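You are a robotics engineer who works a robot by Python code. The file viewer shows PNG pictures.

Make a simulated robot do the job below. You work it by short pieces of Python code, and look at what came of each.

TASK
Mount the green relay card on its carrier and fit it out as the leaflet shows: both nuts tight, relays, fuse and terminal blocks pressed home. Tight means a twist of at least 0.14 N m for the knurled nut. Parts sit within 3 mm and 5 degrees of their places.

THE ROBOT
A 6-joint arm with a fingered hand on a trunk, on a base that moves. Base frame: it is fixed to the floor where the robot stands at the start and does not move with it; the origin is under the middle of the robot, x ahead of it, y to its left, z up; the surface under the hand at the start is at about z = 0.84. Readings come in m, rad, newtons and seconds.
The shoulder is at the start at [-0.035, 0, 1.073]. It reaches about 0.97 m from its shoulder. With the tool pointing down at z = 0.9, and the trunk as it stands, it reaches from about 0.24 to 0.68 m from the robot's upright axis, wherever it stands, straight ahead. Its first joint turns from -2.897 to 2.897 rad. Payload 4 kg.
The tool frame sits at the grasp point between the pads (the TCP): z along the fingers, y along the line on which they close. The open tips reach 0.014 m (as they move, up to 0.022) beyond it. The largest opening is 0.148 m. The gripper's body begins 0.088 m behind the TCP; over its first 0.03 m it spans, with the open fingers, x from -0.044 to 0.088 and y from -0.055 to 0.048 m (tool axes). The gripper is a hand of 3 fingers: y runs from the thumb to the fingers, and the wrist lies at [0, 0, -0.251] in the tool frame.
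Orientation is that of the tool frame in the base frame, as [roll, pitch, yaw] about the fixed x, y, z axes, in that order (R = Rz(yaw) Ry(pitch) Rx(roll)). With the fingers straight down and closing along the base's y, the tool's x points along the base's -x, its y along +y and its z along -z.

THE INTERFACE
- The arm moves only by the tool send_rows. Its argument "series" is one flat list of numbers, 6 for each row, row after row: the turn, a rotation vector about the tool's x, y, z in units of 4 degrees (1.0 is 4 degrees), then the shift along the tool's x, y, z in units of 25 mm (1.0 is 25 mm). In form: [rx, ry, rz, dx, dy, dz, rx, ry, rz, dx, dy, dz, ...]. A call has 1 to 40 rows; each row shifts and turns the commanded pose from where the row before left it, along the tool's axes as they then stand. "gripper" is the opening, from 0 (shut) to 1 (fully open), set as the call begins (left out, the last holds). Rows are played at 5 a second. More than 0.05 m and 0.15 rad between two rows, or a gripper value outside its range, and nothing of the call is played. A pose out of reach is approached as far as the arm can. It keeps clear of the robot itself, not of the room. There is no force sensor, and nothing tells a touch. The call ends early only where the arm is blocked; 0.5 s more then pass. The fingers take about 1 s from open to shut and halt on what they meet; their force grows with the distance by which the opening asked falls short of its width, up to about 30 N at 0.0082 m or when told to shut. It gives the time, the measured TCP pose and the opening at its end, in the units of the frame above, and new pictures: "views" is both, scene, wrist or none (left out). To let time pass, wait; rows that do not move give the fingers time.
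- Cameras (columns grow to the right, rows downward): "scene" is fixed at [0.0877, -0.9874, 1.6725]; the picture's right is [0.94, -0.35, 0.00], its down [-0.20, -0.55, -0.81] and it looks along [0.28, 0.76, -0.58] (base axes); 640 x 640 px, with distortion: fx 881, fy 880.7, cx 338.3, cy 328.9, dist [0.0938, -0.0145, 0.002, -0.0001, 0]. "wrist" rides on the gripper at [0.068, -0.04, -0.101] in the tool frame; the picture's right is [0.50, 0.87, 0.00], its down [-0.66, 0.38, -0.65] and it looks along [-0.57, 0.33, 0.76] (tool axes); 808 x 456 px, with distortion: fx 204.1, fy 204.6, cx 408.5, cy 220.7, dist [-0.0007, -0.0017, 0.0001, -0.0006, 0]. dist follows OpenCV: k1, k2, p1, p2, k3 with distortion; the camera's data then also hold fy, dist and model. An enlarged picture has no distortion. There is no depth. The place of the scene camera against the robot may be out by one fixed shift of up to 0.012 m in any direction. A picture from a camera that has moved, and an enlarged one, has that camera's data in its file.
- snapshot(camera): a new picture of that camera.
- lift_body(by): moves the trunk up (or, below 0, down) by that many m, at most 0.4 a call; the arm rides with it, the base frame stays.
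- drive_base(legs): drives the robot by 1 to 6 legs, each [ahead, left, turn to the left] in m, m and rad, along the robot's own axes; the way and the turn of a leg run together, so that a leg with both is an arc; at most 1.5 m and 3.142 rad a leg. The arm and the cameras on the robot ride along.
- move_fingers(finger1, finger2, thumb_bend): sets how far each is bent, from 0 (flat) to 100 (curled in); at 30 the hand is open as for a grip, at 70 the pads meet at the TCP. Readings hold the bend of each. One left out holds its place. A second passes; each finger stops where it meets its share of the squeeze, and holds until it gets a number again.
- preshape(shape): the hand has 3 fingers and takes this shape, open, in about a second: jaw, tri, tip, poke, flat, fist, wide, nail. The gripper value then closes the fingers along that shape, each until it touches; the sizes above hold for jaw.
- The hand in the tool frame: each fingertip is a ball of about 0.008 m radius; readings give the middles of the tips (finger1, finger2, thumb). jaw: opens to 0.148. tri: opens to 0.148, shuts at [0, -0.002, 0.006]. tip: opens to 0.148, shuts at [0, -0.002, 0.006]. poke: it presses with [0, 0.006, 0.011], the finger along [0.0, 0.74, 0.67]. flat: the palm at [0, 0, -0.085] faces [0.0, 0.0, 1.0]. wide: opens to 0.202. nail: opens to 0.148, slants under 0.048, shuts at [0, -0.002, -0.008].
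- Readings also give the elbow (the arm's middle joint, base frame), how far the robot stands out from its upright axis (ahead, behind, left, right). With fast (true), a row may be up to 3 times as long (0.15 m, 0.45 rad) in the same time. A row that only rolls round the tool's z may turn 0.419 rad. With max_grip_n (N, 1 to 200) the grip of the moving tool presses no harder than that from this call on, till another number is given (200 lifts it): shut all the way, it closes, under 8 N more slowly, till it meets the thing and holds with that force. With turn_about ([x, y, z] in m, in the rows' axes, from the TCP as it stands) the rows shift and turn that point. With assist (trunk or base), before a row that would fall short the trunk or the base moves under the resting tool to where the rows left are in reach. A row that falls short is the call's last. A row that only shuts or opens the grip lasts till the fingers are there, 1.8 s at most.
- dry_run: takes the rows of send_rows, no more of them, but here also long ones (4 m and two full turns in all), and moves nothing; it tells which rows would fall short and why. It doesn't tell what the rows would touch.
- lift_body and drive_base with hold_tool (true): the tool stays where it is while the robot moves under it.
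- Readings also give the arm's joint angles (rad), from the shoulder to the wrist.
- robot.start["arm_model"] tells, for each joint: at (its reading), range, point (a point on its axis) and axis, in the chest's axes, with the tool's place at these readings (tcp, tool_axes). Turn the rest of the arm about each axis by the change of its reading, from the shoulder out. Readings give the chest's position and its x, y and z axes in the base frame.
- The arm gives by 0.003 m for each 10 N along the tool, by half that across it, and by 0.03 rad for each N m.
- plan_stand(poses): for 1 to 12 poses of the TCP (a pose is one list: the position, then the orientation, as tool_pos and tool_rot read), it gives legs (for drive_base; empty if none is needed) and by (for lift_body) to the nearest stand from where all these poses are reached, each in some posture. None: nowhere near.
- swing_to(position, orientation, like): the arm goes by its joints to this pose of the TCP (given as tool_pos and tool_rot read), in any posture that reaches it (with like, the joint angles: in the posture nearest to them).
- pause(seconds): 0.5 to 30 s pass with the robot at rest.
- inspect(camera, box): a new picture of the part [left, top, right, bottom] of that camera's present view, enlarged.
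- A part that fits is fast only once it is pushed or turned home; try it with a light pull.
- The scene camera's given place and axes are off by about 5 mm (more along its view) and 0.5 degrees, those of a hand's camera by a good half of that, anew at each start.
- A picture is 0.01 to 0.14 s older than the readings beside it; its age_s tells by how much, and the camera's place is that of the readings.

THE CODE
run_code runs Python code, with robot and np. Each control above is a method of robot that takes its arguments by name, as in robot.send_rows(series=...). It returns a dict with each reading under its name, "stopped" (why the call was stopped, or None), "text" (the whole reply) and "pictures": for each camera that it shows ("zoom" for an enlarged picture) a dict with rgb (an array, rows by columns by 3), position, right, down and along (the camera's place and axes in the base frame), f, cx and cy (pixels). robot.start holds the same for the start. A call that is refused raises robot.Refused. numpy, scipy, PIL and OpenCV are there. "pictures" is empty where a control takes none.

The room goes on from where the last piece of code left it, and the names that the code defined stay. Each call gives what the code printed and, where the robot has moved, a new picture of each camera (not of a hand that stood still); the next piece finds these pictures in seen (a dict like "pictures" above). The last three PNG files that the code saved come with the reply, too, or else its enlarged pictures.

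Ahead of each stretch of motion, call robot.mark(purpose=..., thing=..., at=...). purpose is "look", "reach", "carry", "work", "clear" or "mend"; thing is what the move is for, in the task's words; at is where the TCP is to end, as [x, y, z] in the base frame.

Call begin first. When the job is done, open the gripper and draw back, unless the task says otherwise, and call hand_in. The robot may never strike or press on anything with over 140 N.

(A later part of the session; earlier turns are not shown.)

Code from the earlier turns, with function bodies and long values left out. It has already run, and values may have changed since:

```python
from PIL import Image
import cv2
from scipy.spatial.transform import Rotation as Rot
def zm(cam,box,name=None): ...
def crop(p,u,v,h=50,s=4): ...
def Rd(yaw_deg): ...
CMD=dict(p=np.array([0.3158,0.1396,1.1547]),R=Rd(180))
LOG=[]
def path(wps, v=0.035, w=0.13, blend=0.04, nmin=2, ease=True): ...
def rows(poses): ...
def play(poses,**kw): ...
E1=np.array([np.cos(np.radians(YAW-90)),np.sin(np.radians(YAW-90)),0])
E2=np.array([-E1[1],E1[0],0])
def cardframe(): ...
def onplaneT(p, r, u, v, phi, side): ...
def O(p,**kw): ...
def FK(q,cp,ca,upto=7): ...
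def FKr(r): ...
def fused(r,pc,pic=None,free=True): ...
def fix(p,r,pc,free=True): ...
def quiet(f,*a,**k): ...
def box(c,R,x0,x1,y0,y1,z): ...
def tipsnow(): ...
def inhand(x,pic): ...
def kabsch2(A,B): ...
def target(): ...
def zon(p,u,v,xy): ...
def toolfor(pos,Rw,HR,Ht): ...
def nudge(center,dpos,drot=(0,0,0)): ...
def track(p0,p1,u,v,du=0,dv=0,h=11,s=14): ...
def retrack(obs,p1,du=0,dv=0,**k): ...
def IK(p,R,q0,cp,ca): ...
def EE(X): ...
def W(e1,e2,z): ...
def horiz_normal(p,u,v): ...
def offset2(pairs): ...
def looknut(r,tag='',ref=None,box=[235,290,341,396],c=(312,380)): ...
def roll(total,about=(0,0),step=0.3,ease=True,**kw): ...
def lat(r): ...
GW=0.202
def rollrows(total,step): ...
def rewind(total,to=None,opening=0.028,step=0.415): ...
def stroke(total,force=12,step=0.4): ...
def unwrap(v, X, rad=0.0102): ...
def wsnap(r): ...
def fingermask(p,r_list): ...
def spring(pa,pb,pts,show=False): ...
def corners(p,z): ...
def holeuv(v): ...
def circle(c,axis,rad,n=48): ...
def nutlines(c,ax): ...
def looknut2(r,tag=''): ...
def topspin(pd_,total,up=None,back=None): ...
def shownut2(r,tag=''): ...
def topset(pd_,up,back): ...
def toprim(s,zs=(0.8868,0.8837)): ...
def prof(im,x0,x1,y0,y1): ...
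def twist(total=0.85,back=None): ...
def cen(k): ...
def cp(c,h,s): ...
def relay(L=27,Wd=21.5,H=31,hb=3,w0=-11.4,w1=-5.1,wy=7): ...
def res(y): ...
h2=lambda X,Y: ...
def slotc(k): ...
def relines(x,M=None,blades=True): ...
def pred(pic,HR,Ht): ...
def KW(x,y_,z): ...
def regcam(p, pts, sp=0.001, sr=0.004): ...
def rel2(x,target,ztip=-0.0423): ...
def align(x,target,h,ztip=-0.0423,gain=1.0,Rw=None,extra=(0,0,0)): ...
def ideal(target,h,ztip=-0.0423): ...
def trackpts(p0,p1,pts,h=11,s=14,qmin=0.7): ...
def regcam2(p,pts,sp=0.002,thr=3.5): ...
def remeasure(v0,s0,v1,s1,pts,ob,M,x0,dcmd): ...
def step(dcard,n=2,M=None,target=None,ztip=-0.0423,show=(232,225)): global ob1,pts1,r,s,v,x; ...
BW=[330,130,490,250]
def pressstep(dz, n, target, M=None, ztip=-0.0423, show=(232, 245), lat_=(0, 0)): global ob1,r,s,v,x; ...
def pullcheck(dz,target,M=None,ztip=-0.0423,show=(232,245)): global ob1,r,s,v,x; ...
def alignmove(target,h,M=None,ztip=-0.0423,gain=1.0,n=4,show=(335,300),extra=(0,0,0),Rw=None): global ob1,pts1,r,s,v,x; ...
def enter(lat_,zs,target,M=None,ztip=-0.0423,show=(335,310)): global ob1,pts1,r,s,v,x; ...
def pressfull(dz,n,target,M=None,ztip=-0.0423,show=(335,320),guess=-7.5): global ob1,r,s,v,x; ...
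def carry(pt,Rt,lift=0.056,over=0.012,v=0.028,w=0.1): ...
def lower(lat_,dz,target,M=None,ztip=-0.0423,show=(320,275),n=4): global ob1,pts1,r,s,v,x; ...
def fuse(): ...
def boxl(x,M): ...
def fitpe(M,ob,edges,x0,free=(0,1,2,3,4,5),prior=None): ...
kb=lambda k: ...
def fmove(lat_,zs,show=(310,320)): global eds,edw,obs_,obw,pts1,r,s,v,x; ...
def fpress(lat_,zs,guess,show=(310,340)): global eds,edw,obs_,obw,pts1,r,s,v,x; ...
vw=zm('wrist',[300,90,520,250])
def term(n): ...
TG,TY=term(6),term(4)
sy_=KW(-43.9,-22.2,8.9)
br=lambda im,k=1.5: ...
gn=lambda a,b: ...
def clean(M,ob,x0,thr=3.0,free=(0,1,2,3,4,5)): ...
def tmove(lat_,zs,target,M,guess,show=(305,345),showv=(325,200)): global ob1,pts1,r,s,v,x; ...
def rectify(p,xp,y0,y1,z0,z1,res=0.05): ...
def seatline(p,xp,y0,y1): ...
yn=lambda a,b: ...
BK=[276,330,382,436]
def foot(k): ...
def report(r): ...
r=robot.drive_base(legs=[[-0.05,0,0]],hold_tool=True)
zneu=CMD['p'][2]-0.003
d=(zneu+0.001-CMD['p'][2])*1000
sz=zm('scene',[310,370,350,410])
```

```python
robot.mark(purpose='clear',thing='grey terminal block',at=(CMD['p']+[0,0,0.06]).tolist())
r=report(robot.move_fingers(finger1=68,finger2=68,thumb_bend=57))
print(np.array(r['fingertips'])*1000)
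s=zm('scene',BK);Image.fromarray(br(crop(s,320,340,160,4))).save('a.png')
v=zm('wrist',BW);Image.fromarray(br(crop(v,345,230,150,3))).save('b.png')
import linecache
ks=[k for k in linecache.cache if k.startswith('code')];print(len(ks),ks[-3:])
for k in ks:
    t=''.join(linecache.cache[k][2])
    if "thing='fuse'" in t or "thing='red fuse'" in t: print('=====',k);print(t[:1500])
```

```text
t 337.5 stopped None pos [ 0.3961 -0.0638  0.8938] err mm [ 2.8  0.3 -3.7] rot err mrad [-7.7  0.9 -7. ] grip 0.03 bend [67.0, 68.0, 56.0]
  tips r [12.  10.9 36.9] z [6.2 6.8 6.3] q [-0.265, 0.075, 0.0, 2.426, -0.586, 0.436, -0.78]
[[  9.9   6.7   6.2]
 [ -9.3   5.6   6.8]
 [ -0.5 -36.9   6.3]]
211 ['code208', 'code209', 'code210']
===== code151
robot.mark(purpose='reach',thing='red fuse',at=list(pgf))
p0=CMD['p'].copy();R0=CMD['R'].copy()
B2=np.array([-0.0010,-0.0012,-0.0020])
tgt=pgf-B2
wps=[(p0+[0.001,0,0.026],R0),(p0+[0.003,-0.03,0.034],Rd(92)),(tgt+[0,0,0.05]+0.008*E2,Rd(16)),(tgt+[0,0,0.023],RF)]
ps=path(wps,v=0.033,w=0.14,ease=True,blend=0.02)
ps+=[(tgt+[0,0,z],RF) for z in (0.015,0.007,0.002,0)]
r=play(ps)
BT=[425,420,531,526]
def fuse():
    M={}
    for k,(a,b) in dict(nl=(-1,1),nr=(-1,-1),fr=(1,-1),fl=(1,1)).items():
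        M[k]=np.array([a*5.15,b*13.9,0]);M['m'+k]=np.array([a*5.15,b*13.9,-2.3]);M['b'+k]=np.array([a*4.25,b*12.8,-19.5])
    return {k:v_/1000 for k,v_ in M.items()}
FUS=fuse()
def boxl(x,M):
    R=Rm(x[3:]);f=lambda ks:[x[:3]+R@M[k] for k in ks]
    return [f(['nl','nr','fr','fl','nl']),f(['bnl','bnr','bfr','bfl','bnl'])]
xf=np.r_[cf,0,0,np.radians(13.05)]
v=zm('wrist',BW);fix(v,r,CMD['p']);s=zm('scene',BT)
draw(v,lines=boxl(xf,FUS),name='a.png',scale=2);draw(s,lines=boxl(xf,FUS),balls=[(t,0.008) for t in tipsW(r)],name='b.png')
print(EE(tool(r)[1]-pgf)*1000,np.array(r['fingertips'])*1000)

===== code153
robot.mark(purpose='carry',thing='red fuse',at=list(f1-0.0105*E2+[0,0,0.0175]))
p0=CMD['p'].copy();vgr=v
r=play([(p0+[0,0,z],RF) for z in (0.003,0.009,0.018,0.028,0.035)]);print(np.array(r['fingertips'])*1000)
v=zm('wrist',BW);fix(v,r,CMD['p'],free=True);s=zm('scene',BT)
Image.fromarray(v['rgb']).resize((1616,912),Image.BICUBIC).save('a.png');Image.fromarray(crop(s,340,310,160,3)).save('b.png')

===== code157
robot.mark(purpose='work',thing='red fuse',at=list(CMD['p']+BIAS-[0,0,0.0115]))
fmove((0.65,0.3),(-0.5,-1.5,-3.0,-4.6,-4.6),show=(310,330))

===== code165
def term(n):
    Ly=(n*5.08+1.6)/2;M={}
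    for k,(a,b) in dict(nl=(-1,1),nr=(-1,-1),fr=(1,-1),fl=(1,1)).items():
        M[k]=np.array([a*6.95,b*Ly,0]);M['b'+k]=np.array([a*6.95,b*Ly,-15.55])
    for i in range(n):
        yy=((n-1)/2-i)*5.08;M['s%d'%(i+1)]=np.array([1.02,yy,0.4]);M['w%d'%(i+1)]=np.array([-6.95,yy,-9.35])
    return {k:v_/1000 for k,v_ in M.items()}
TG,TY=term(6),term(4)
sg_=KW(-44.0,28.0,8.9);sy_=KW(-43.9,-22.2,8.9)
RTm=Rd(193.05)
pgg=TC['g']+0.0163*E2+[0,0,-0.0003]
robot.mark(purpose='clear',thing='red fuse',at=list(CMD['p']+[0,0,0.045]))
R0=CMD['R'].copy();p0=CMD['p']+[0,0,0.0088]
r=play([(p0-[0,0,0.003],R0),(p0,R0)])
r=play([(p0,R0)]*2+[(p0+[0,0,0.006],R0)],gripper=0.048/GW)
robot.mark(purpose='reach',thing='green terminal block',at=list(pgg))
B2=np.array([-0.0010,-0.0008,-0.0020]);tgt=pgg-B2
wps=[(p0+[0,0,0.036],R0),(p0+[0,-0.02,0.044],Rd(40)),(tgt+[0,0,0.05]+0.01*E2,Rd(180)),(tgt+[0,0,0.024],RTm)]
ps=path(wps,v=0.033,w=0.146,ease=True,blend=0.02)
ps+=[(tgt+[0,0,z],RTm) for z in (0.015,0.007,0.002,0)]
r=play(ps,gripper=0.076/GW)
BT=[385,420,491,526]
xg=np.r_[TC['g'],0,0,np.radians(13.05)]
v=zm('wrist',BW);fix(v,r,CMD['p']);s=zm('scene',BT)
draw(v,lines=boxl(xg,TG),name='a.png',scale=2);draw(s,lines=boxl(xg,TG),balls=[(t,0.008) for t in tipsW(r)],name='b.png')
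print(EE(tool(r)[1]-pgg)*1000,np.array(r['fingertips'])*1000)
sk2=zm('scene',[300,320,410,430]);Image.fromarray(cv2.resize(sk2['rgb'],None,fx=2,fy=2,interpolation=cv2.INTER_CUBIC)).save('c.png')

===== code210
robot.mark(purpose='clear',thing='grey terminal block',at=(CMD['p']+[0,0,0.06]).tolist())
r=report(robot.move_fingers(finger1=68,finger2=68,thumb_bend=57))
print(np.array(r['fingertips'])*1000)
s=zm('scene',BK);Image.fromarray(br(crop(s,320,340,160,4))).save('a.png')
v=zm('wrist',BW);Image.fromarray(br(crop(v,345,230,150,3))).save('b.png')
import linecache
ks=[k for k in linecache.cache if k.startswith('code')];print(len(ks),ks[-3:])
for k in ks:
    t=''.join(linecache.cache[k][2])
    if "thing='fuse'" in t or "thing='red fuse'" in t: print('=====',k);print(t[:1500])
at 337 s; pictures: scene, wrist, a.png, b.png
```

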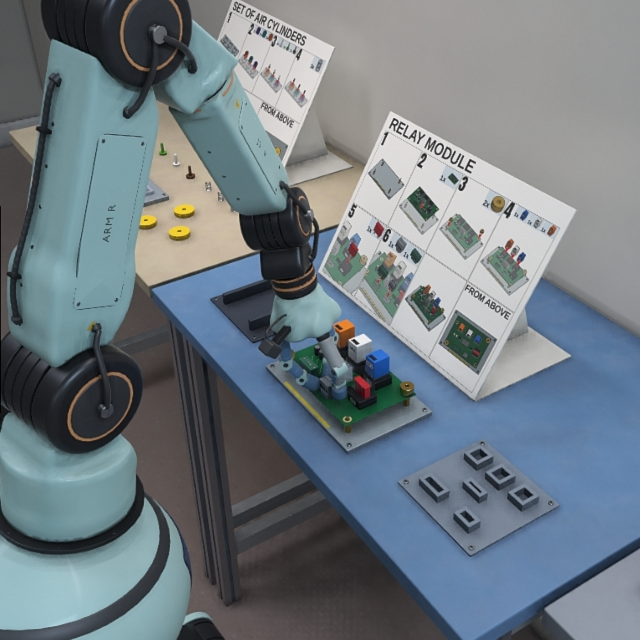

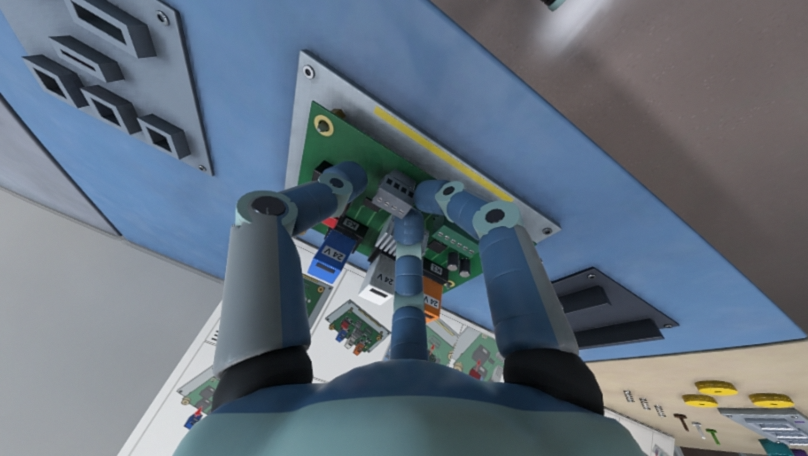

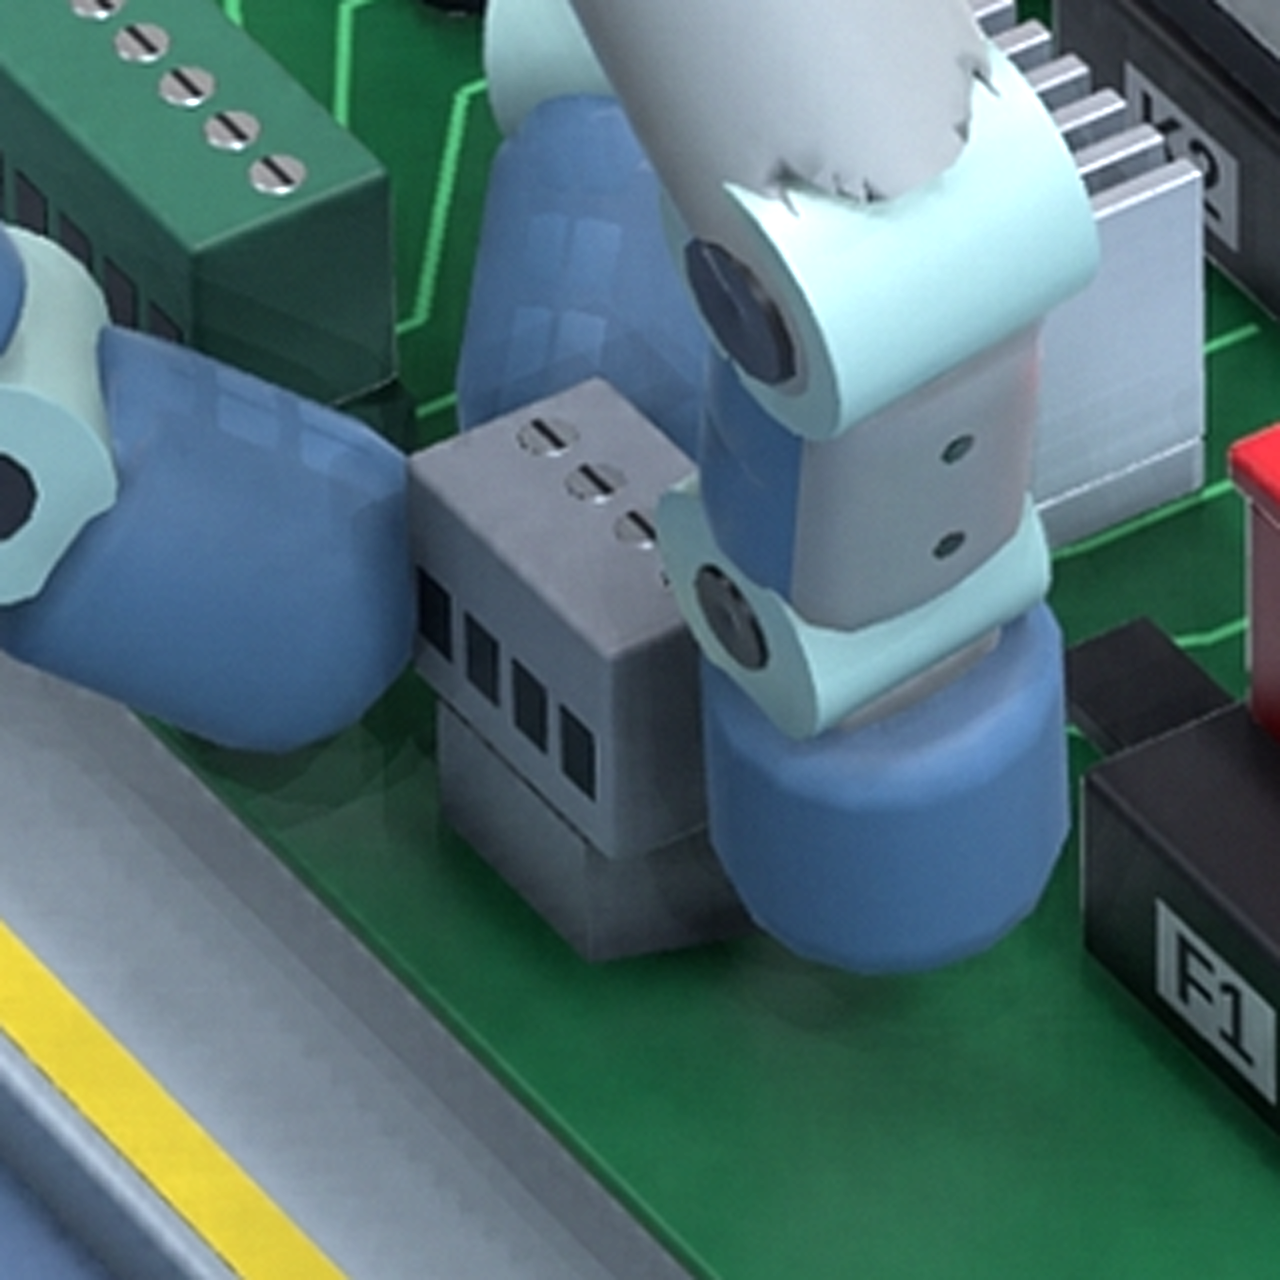

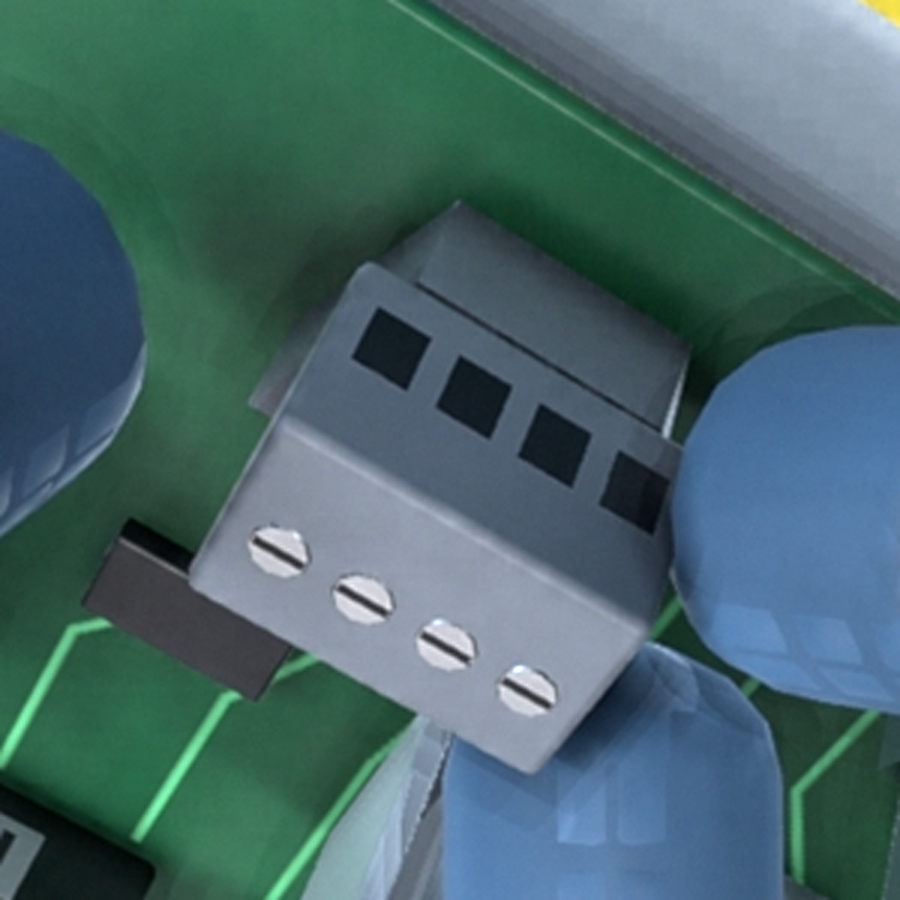

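```python
AM=robot.start['arm_model']
def fk(q):
    T=np.eye(4)
    for a,pt,ax,qi in zip(AM['at'],AM['point'],AM['axis'],q):
        ax=np.array(ax,float)
        if not ax.any(): continue
        Rr=Rot.from_rotvec(ax/np.linalg.norm(ax)*(qi-a)).as_matrix();M_=np.eye(4);M_[:3,:3]=Rr;M_[:3,3]=np.array(pt)-Rr@pt;T=T@M_
    return (T@np.r_[AM['tcp'],1])[:3]
C0=np.array(LOG[-1][2]['chest axes'])
for p,R_,rr in LOG:
    if 220<rr['time']<229 or 238<rr['time']<246 or 256<rr['time']<264 or 273<rr['time']<284 or 297<rr['time']<305 or rr['time']>330:
        z=(np.array([0.1645,0,0.9864])*[-1,1,1])@fk(rr['joint angles'])+1.078
        print(rr['time'],'cmd z %.1f'%(p[2]*1000),'read %.1f'%(rr['tool_pos'][2]*1000),'fk %.1f'%(z*1000),'fk-cmd %.1f'%((z-p[2])*1000),np.round(np.array(rr['fingertips'])[:,2]*1000,1))
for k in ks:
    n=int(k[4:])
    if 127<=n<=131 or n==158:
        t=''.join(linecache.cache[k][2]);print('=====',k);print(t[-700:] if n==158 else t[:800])
Image.fromarray(br(cv2.resize(vw['rgb'],None,fx=2,fy=2,interpolation=cv2.INTER_CUBIC))).save('a.png')
```

```text
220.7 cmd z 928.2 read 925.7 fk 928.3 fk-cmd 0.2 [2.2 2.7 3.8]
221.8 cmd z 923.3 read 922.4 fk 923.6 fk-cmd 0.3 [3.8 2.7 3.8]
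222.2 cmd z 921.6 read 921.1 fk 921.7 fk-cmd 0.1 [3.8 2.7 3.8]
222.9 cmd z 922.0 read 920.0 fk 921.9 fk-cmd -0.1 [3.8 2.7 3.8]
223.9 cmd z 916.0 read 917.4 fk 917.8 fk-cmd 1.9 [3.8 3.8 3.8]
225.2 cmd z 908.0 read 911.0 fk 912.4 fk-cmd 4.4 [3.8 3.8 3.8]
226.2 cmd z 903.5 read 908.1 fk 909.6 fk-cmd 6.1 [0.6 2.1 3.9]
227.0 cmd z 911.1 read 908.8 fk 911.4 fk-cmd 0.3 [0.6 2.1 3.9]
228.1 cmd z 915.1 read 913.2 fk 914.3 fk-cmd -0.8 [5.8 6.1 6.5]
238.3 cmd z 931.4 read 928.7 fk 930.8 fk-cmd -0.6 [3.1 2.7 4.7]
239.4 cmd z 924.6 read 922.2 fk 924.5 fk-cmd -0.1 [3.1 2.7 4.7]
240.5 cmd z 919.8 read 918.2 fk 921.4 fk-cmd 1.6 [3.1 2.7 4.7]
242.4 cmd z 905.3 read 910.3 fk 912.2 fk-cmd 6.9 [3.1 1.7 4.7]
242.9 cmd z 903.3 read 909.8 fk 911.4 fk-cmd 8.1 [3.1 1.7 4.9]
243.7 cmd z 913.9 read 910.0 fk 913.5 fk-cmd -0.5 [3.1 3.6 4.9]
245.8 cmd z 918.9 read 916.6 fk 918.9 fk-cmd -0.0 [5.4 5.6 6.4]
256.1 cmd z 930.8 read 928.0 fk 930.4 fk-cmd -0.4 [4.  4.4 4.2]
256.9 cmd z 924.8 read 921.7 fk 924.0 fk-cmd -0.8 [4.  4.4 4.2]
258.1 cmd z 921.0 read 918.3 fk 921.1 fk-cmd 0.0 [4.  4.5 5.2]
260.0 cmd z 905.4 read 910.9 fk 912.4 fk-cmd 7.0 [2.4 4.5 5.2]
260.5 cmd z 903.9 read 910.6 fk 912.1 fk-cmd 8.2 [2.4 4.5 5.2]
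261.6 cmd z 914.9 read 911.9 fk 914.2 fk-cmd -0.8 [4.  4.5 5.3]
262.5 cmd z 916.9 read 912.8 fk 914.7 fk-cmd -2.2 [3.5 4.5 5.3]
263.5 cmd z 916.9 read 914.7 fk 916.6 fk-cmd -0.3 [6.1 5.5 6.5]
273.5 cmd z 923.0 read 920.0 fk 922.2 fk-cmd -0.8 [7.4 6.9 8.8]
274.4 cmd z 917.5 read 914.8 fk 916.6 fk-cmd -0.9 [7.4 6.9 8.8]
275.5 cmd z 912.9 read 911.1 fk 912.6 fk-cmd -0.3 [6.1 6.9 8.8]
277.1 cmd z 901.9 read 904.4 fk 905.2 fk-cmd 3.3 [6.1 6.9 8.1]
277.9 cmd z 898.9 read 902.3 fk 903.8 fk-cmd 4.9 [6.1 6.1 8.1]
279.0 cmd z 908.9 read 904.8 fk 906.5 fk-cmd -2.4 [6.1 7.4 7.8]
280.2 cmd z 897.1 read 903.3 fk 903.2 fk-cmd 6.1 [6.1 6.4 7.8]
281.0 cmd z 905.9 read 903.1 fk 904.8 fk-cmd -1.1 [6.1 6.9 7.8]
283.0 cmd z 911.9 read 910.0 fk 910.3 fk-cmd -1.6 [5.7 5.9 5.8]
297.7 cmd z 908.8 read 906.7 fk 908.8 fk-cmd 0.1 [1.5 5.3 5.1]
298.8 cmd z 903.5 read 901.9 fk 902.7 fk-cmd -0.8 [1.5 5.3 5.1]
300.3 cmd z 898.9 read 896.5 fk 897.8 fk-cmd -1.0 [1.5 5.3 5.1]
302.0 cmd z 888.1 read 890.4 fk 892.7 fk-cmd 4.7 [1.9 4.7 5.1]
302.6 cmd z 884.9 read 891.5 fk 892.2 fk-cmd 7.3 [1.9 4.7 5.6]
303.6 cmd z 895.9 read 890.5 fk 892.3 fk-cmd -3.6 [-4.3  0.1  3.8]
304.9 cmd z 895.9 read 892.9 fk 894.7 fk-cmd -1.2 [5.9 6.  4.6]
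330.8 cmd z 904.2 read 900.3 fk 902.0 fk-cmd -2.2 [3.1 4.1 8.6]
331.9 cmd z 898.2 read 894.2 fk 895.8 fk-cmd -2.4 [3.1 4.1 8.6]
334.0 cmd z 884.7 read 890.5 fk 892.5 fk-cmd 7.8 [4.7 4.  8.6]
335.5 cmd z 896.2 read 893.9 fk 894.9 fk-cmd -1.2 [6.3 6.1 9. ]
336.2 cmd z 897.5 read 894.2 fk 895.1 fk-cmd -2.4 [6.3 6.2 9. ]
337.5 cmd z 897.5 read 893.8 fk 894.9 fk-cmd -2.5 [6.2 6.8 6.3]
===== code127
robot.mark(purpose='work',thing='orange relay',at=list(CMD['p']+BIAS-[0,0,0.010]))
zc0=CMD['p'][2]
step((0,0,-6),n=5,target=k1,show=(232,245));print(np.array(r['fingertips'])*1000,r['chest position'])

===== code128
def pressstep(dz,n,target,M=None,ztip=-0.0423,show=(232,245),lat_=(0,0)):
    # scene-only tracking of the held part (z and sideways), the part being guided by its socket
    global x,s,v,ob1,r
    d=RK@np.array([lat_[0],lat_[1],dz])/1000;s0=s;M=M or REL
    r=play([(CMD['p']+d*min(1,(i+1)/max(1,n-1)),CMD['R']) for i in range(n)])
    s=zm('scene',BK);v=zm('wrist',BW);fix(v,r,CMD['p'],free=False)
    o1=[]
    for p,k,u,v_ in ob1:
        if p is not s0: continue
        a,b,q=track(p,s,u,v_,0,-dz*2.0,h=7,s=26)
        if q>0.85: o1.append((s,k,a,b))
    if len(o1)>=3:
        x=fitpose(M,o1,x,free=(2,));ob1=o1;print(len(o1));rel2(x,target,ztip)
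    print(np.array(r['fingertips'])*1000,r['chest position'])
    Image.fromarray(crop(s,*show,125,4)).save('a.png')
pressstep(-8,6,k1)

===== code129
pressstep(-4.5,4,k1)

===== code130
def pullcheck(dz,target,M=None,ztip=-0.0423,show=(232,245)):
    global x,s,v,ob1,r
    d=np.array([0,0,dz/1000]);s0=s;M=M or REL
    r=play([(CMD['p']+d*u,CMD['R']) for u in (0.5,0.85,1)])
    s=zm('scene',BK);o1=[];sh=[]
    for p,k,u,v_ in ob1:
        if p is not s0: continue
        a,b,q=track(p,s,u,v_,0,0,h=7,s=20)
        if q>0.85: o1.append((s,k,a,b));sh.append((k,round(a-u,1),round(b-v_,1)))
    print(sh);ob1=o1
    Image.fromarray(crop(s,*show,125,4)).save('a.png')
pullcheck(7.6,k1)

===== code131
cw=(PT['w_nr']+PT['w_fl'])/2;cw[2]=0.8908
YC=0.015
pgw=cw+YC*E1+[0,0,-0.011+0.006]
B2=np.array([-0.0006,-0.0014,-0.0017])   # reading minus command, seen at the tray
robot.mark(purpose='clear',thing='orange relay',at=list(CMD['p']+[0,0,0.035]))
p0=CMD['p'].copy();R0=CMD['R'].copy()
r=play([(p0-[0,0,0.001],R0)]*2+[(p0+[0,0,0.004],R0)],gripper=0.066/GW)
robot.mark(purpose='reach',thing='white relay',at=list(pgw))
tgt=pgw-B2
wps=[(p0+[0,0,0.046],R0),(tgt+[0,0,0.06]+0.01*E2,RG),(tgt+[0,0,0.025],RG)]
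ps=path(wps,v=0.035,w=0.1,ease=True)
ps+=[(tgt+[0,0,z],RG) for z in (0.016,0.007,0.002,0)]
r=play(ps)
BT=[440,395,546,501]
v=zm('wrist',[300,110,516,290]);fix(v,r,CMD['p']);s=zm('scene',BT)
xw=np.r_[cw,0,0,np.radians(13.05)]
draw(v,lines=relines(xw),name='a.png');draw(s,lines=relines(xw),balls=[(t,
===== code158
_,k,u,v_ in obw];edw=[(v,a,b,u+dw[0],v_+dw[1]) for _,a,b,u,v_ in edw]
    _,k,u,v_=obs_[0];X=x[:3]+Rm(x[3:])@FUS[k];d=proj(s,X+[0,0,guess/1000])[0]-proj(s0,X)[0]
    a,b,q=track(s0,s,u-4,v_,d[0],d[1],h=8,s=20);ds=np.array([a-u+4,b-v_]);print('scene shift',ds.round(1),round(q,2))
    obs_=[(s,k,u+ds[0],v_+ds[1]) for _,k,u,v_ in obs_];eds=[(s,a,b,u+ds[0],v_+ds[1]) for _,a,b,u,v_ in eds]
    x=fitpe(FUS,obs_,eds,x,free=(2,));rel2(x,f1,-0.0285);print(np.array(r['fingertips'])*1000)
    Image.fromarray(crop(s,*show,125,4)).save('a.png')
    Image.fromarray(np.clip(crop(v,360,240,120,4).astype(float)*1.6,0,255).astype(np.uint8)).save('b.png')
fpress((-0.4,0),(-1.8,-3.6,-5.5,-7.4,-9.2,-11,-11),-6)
at 337 s; pictures: a.png
```

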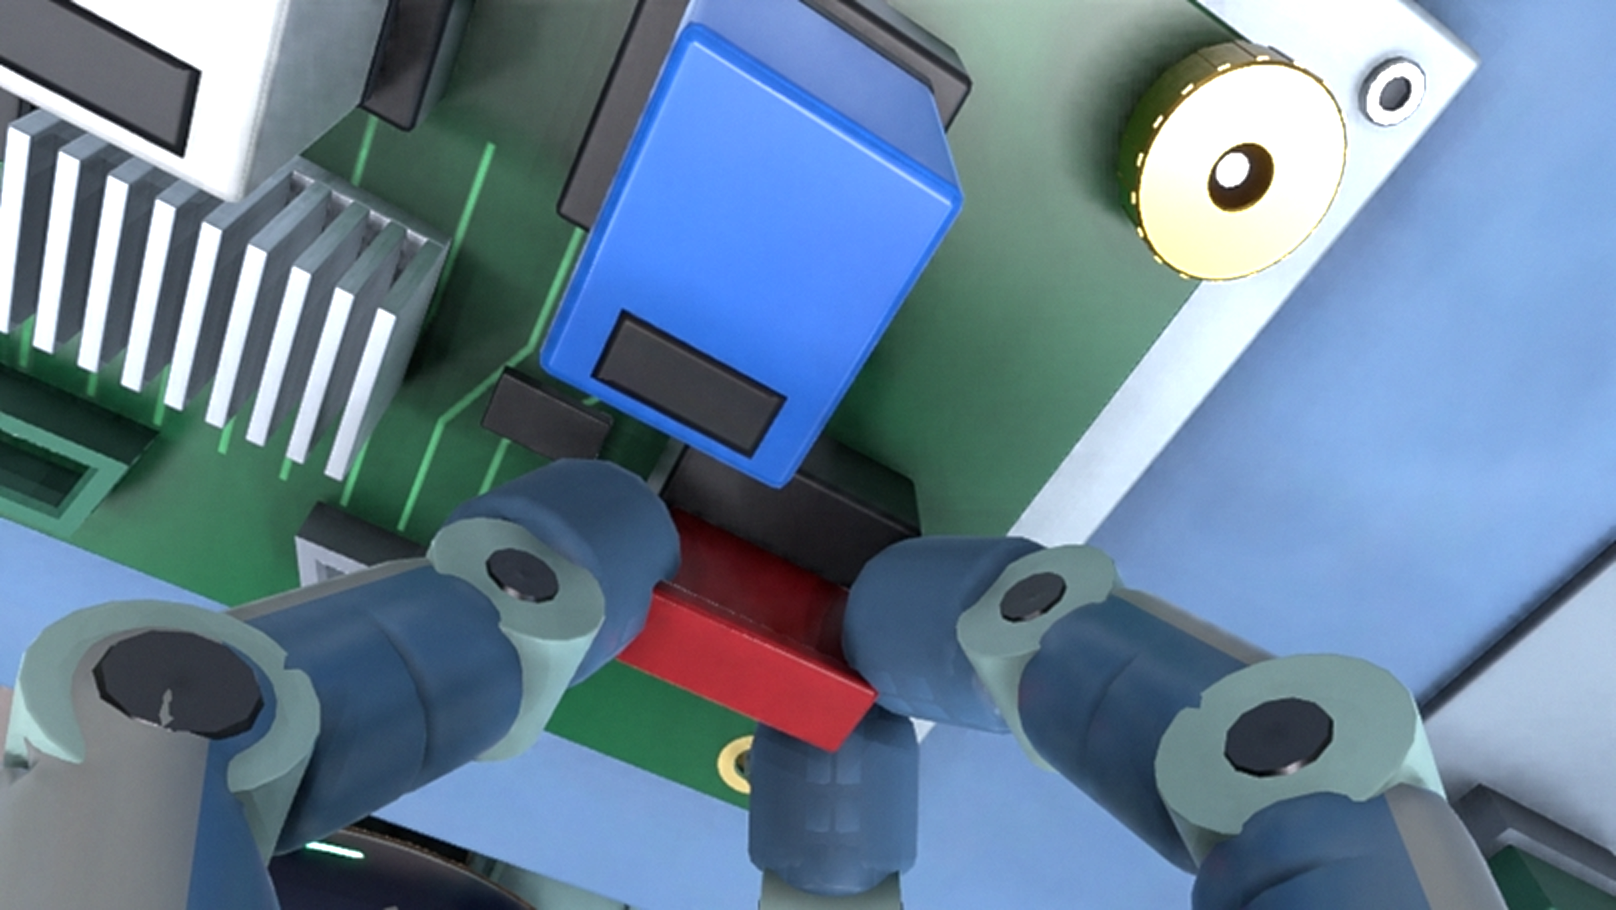

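```python
sfz=zm('scene',[312,330,418,436])
im=br(crop(sfz,310,340,125,4),1.2).copy()
for uv in [(673,490),(436,275),(550,543)]: cv2.circle(im,uv,4,(255,255,0),1)
Image.fromarray(im).save('a.png')
sa=zm('scene',[305,295,411,401]);Image.fromarray(cv2.resize(sa['rgb'],None,fx=2,fy=2,interpolation=cv2.INTER_CUBIC)).save('b.png')
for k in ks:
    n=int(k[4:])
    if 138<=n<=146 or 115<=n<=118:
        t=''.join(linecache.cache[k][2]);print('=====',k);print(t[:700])
```

```text
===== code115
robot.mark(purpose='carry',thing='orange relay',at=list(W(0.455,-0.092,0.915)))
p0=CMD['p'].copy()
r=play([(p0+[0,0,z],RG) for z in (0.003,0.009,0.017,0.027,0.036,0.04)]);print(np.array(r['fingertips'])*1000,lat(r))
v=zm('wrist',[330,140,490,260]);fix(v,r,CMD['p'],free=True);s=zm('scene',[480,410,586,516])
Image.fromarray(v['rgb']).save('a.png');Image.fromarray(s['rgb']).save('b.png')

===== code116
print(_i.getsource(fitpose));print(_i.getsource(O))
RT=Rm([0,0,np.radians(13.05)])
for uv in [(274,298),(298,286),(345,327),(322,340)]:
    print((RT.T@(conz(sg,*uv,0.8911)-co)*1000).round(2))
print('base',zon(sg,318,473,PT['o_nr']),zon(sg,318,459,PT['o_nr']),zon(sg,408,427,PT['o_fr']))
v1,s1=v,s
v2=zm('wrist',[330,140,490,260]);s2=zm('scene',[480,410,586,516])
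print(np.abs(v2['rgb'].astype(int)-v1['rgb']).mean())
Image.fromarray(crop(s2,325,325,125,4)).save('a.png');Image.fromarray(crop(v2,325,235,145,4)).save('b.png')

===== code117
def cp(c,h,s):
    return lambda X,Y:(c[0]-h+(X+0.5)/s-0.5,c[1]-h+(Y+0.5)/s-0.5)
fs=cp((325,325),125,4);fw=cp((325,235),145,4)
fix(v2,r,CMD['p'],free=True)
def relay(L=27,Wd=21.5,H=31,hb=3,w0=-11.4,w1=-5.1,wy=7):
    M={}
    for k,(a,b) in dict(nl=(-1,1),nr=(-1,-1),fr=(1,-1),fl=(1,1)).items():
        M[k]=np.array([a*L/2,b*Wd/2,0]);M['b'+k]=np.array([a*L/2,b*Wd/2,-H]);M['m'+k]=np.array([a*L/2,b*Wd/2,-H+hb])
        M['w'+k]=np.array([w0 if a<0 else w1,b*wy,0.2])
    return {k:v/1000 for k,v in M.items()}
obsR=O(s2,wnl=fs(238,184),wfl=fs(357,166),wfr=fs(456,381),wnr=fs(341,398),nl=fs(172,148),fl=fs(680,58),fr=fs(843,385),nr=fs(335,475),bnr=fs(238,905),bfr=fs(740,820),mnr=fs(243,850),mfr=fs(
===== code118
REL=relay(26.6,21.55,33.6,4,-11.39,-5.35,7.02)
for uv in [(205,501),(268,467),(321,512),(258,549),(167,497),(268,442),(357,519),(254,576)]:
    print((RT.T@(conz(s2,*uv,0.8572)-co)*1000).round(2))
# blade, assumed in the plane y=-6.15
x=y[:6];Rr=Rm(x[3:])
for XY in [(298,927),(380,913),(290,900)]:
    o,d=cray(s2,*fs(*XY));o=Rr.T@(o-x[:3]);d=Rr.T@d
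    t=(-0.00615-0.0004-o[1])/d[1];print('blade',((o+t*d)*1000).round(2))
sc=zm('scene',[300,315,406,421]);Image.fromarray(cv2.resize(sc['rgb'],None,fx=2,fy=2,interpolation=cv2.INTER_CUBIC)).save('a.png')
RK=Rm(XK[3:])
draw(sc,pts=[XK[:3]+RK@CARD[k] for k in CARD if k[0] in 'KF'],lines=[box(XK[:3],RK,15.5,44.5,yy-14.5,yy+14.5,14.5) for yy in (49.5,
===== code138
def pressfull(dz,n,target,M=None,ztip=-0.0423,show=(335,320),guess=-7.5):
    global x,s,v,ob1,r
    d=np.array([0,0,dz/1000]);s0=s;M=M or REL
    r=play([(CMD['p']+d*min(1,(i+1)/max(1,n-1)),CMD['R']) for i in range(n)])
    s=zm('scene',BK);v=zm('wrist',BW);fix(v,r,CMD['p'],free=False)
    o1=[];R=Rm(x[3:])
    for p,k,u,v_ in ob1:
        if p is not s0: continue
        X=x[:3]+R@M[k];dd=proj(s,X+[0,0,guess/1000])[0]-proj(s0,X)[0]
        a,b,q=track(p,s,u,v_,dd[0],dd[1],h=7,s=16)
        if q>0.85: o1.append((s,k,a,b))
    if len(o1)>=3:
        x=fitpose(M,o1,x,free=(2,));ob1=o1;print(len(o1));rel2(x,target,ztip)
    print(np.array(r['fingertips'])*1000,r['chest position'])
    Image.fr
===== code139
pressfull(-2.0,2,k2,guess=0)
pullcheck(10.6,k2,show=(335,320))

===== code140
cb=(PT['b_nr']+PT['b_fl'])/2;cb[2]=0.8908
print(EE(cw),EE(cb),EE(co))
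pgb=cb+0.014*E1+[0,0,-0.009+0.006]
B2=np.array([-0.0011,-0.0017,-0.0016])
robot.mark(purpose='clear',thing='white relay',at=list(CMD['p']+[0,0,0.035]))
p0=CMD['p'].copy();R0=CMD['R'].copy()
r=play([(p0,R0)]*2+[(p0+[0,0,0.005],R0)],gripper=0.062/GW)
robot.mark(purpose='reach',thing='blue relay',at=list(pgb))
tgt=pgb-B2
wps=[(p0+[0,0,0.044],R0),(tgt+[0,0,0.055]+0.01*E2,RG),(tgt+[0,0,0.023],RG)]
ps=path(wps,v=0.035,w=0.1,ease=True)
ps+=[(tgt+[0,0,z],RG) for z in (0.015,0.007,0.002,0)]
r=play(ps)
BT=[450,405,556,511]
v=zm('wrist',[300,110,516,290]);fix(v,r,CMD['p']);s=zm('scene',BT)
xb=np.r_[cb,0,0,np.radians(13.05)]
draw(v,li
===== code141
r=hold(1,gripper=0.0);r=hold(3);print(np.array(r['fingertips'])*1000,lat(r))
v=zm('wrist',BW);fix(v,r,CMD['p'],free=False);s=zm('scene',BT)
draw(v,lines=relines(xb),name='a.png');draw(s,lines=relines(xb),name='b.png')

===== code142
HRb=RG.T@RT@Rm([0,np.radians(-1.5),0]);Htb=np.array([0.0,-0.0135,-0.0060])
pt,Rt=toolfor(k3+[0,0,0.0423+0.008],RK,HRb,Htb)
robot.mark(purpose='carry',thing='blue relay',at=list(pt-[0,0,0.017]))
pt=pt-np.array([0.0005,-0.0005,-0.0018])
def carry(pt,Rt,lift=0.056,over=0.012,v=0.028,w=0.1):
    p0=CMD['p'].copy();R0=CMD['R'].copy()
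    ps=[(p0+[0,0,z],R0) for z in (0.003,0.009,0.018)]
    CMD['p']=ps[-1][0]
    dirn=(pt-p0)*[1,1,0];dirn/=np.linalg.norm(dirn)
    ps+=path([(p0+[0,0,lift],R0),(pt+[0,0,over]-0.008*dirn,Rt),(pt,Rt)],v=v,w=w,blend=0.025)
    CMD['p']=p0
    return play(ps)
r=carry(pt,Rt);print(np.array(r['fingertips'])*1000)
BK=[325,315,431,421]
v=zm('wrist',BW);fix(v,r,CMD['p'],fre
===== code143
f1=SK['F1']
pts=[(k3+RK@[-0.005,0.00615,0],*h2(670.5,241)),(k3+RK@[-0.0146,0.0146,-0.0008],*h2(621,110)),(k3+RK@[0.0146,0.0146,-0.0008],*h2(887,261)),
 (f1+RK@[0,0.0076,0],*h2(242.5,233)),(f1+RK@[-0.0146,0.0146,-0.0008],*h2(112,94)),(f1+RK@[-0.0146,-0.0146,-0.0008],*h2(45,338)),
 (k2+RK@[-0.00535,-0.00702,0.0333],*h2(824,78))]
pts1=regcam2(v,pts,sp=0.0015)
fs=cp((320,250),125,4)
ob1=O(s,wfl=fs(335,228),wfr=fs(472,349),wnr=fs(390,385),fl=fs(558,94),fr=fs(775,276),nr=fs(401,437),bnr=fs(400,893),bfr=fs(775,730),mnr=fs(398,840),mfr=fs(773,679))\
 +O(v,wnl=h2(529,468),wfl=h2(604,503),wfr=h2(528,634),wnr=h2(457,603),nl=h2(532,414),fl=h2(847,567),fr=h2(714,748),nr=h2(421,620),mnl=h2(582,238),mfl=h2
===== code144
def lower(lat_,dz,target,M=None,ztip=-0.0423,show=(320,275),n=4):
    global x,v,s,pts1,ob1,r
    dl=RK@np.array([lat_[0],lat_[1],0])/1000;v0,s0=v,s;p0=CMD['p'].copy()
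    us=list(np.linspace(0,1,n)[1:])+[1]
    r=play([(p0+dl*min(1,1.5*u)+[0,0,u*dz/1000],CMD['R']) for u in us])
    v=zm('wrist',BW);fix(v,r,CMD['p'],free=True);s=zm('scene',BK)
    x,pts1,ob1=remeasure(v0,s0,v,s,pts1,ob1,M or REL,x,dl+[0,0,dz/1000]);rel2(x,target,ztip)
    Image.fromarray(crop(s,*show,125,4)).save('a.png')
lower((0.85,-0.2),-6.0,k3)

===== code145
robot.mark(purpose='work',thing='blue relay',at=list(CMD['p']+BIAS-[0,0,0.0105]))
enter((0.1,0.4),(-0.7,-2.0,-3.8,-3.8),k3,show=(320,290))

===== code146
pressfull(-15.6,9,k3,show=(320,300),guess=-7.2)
at 337 s; pictures: a.png, b.png
```

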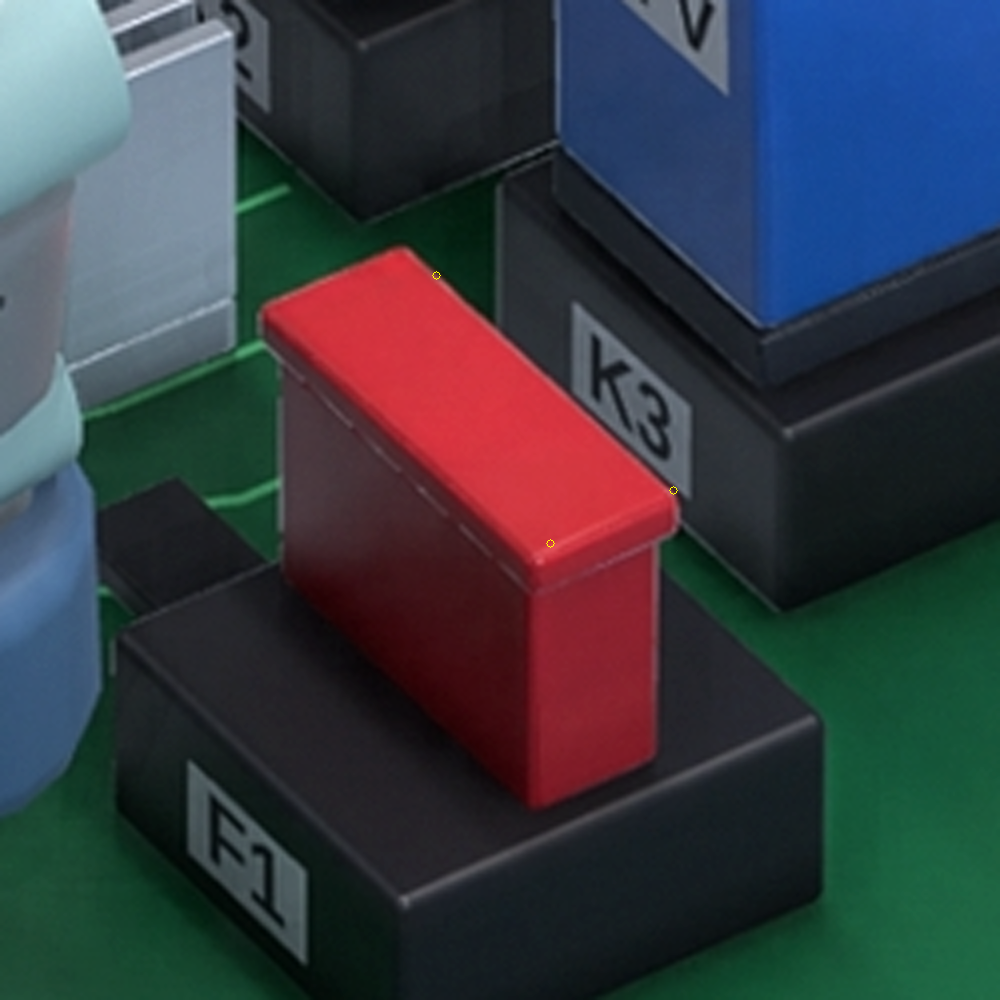

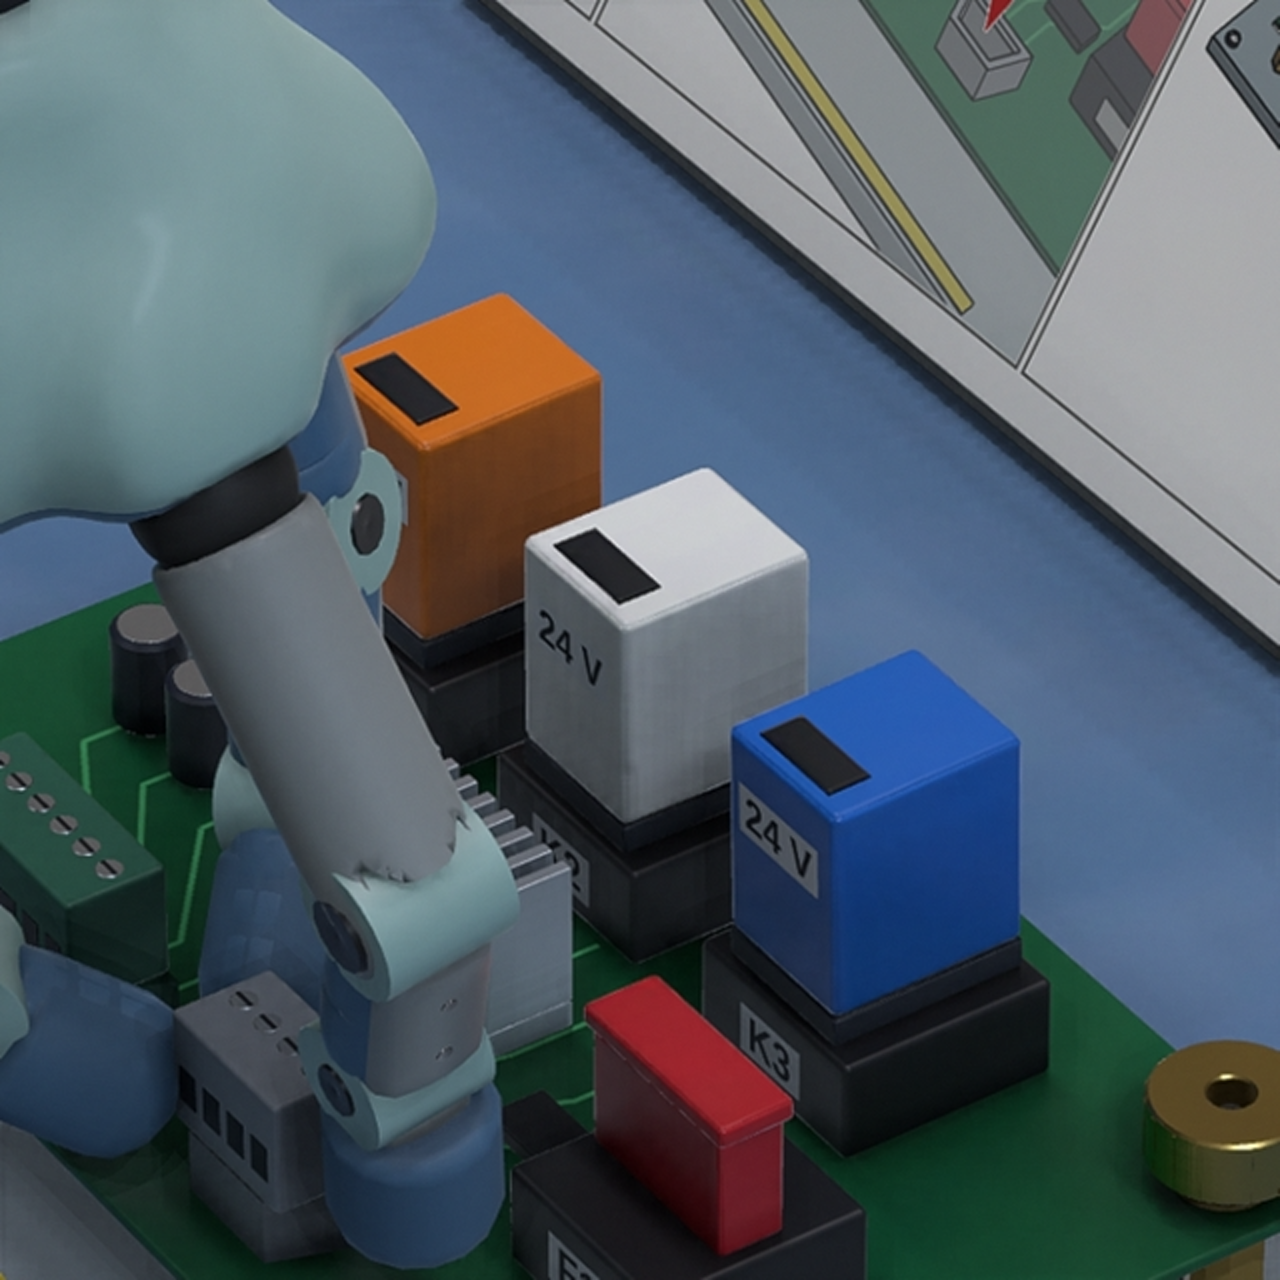

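```python
p0=CMD['p'].copy();R0=CMD['R'].copy()
pend=p0+[0,0,0.125]-0.015*E1+0.02*E2
robot.mark(purpose='clear',thing='grey terminal block',at=pend.tolist())
ps1=[(p0+0.002*E2*min(1,z/0.004)+[0,0,z],R0) for z in (0.003,0.01,0.022,0.038,0.056)]
CMD['p']=ps1[-1][0]
ps2=path([(pend,Rd(193))],v=0.022,w=0.08,ease=False)
CMD['p']=p0
print(robot.dry_run(series=rows(ps1+ps2))['text'])
r=play(ps1)
r=play(ps2,gripper=0.075/GW)
sa=zm('scene',[290,300,430,440]);Image.fromarray(cv2.resize(sa['rgb'],None,fx=2,fy=2,interpolation=cv2.INTER_CUBIC)).save('a.png')
```

```text
every row is in reach
fingertips at the last pose, as now bent (base frame): [[0.365, -0.042, 1.012], [0.385, -0.039, 1.011], [0.384, -0.082, 1.011]]
t 339.1 stopped None pos [ 0.3951 -0.0612  0.9486] err mm [ 2.3  1.  -4.9] rot err mrad [-9.2  2.6 -7.2] grip 0.0269 bend [68.0, 68.0, 56.0]
  tips r [13.3 11.7 34.5] z [5.2 5.9 6.1] q [-0.283, -0.063, 0.0, 2.377, -0.433, 0.607, -0.941]
t 340.5 stopped None pos [ 0.3765 -0.045   1.0187] err mm [ 2.3  3.  -3.8] rot err mrad [-3.8 -3.9 -6.3] grip 0.0743 bend [50.0, 50.0, 50.0]
  tips r [45.3 45.3 44.1] z [5.9 6.8 5.9] q [-0.213, -0.166, 0.0, 2.218, -0.051, 0.923, -1.318]
at 341 s; pictures: scene, wrist, a.png
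```

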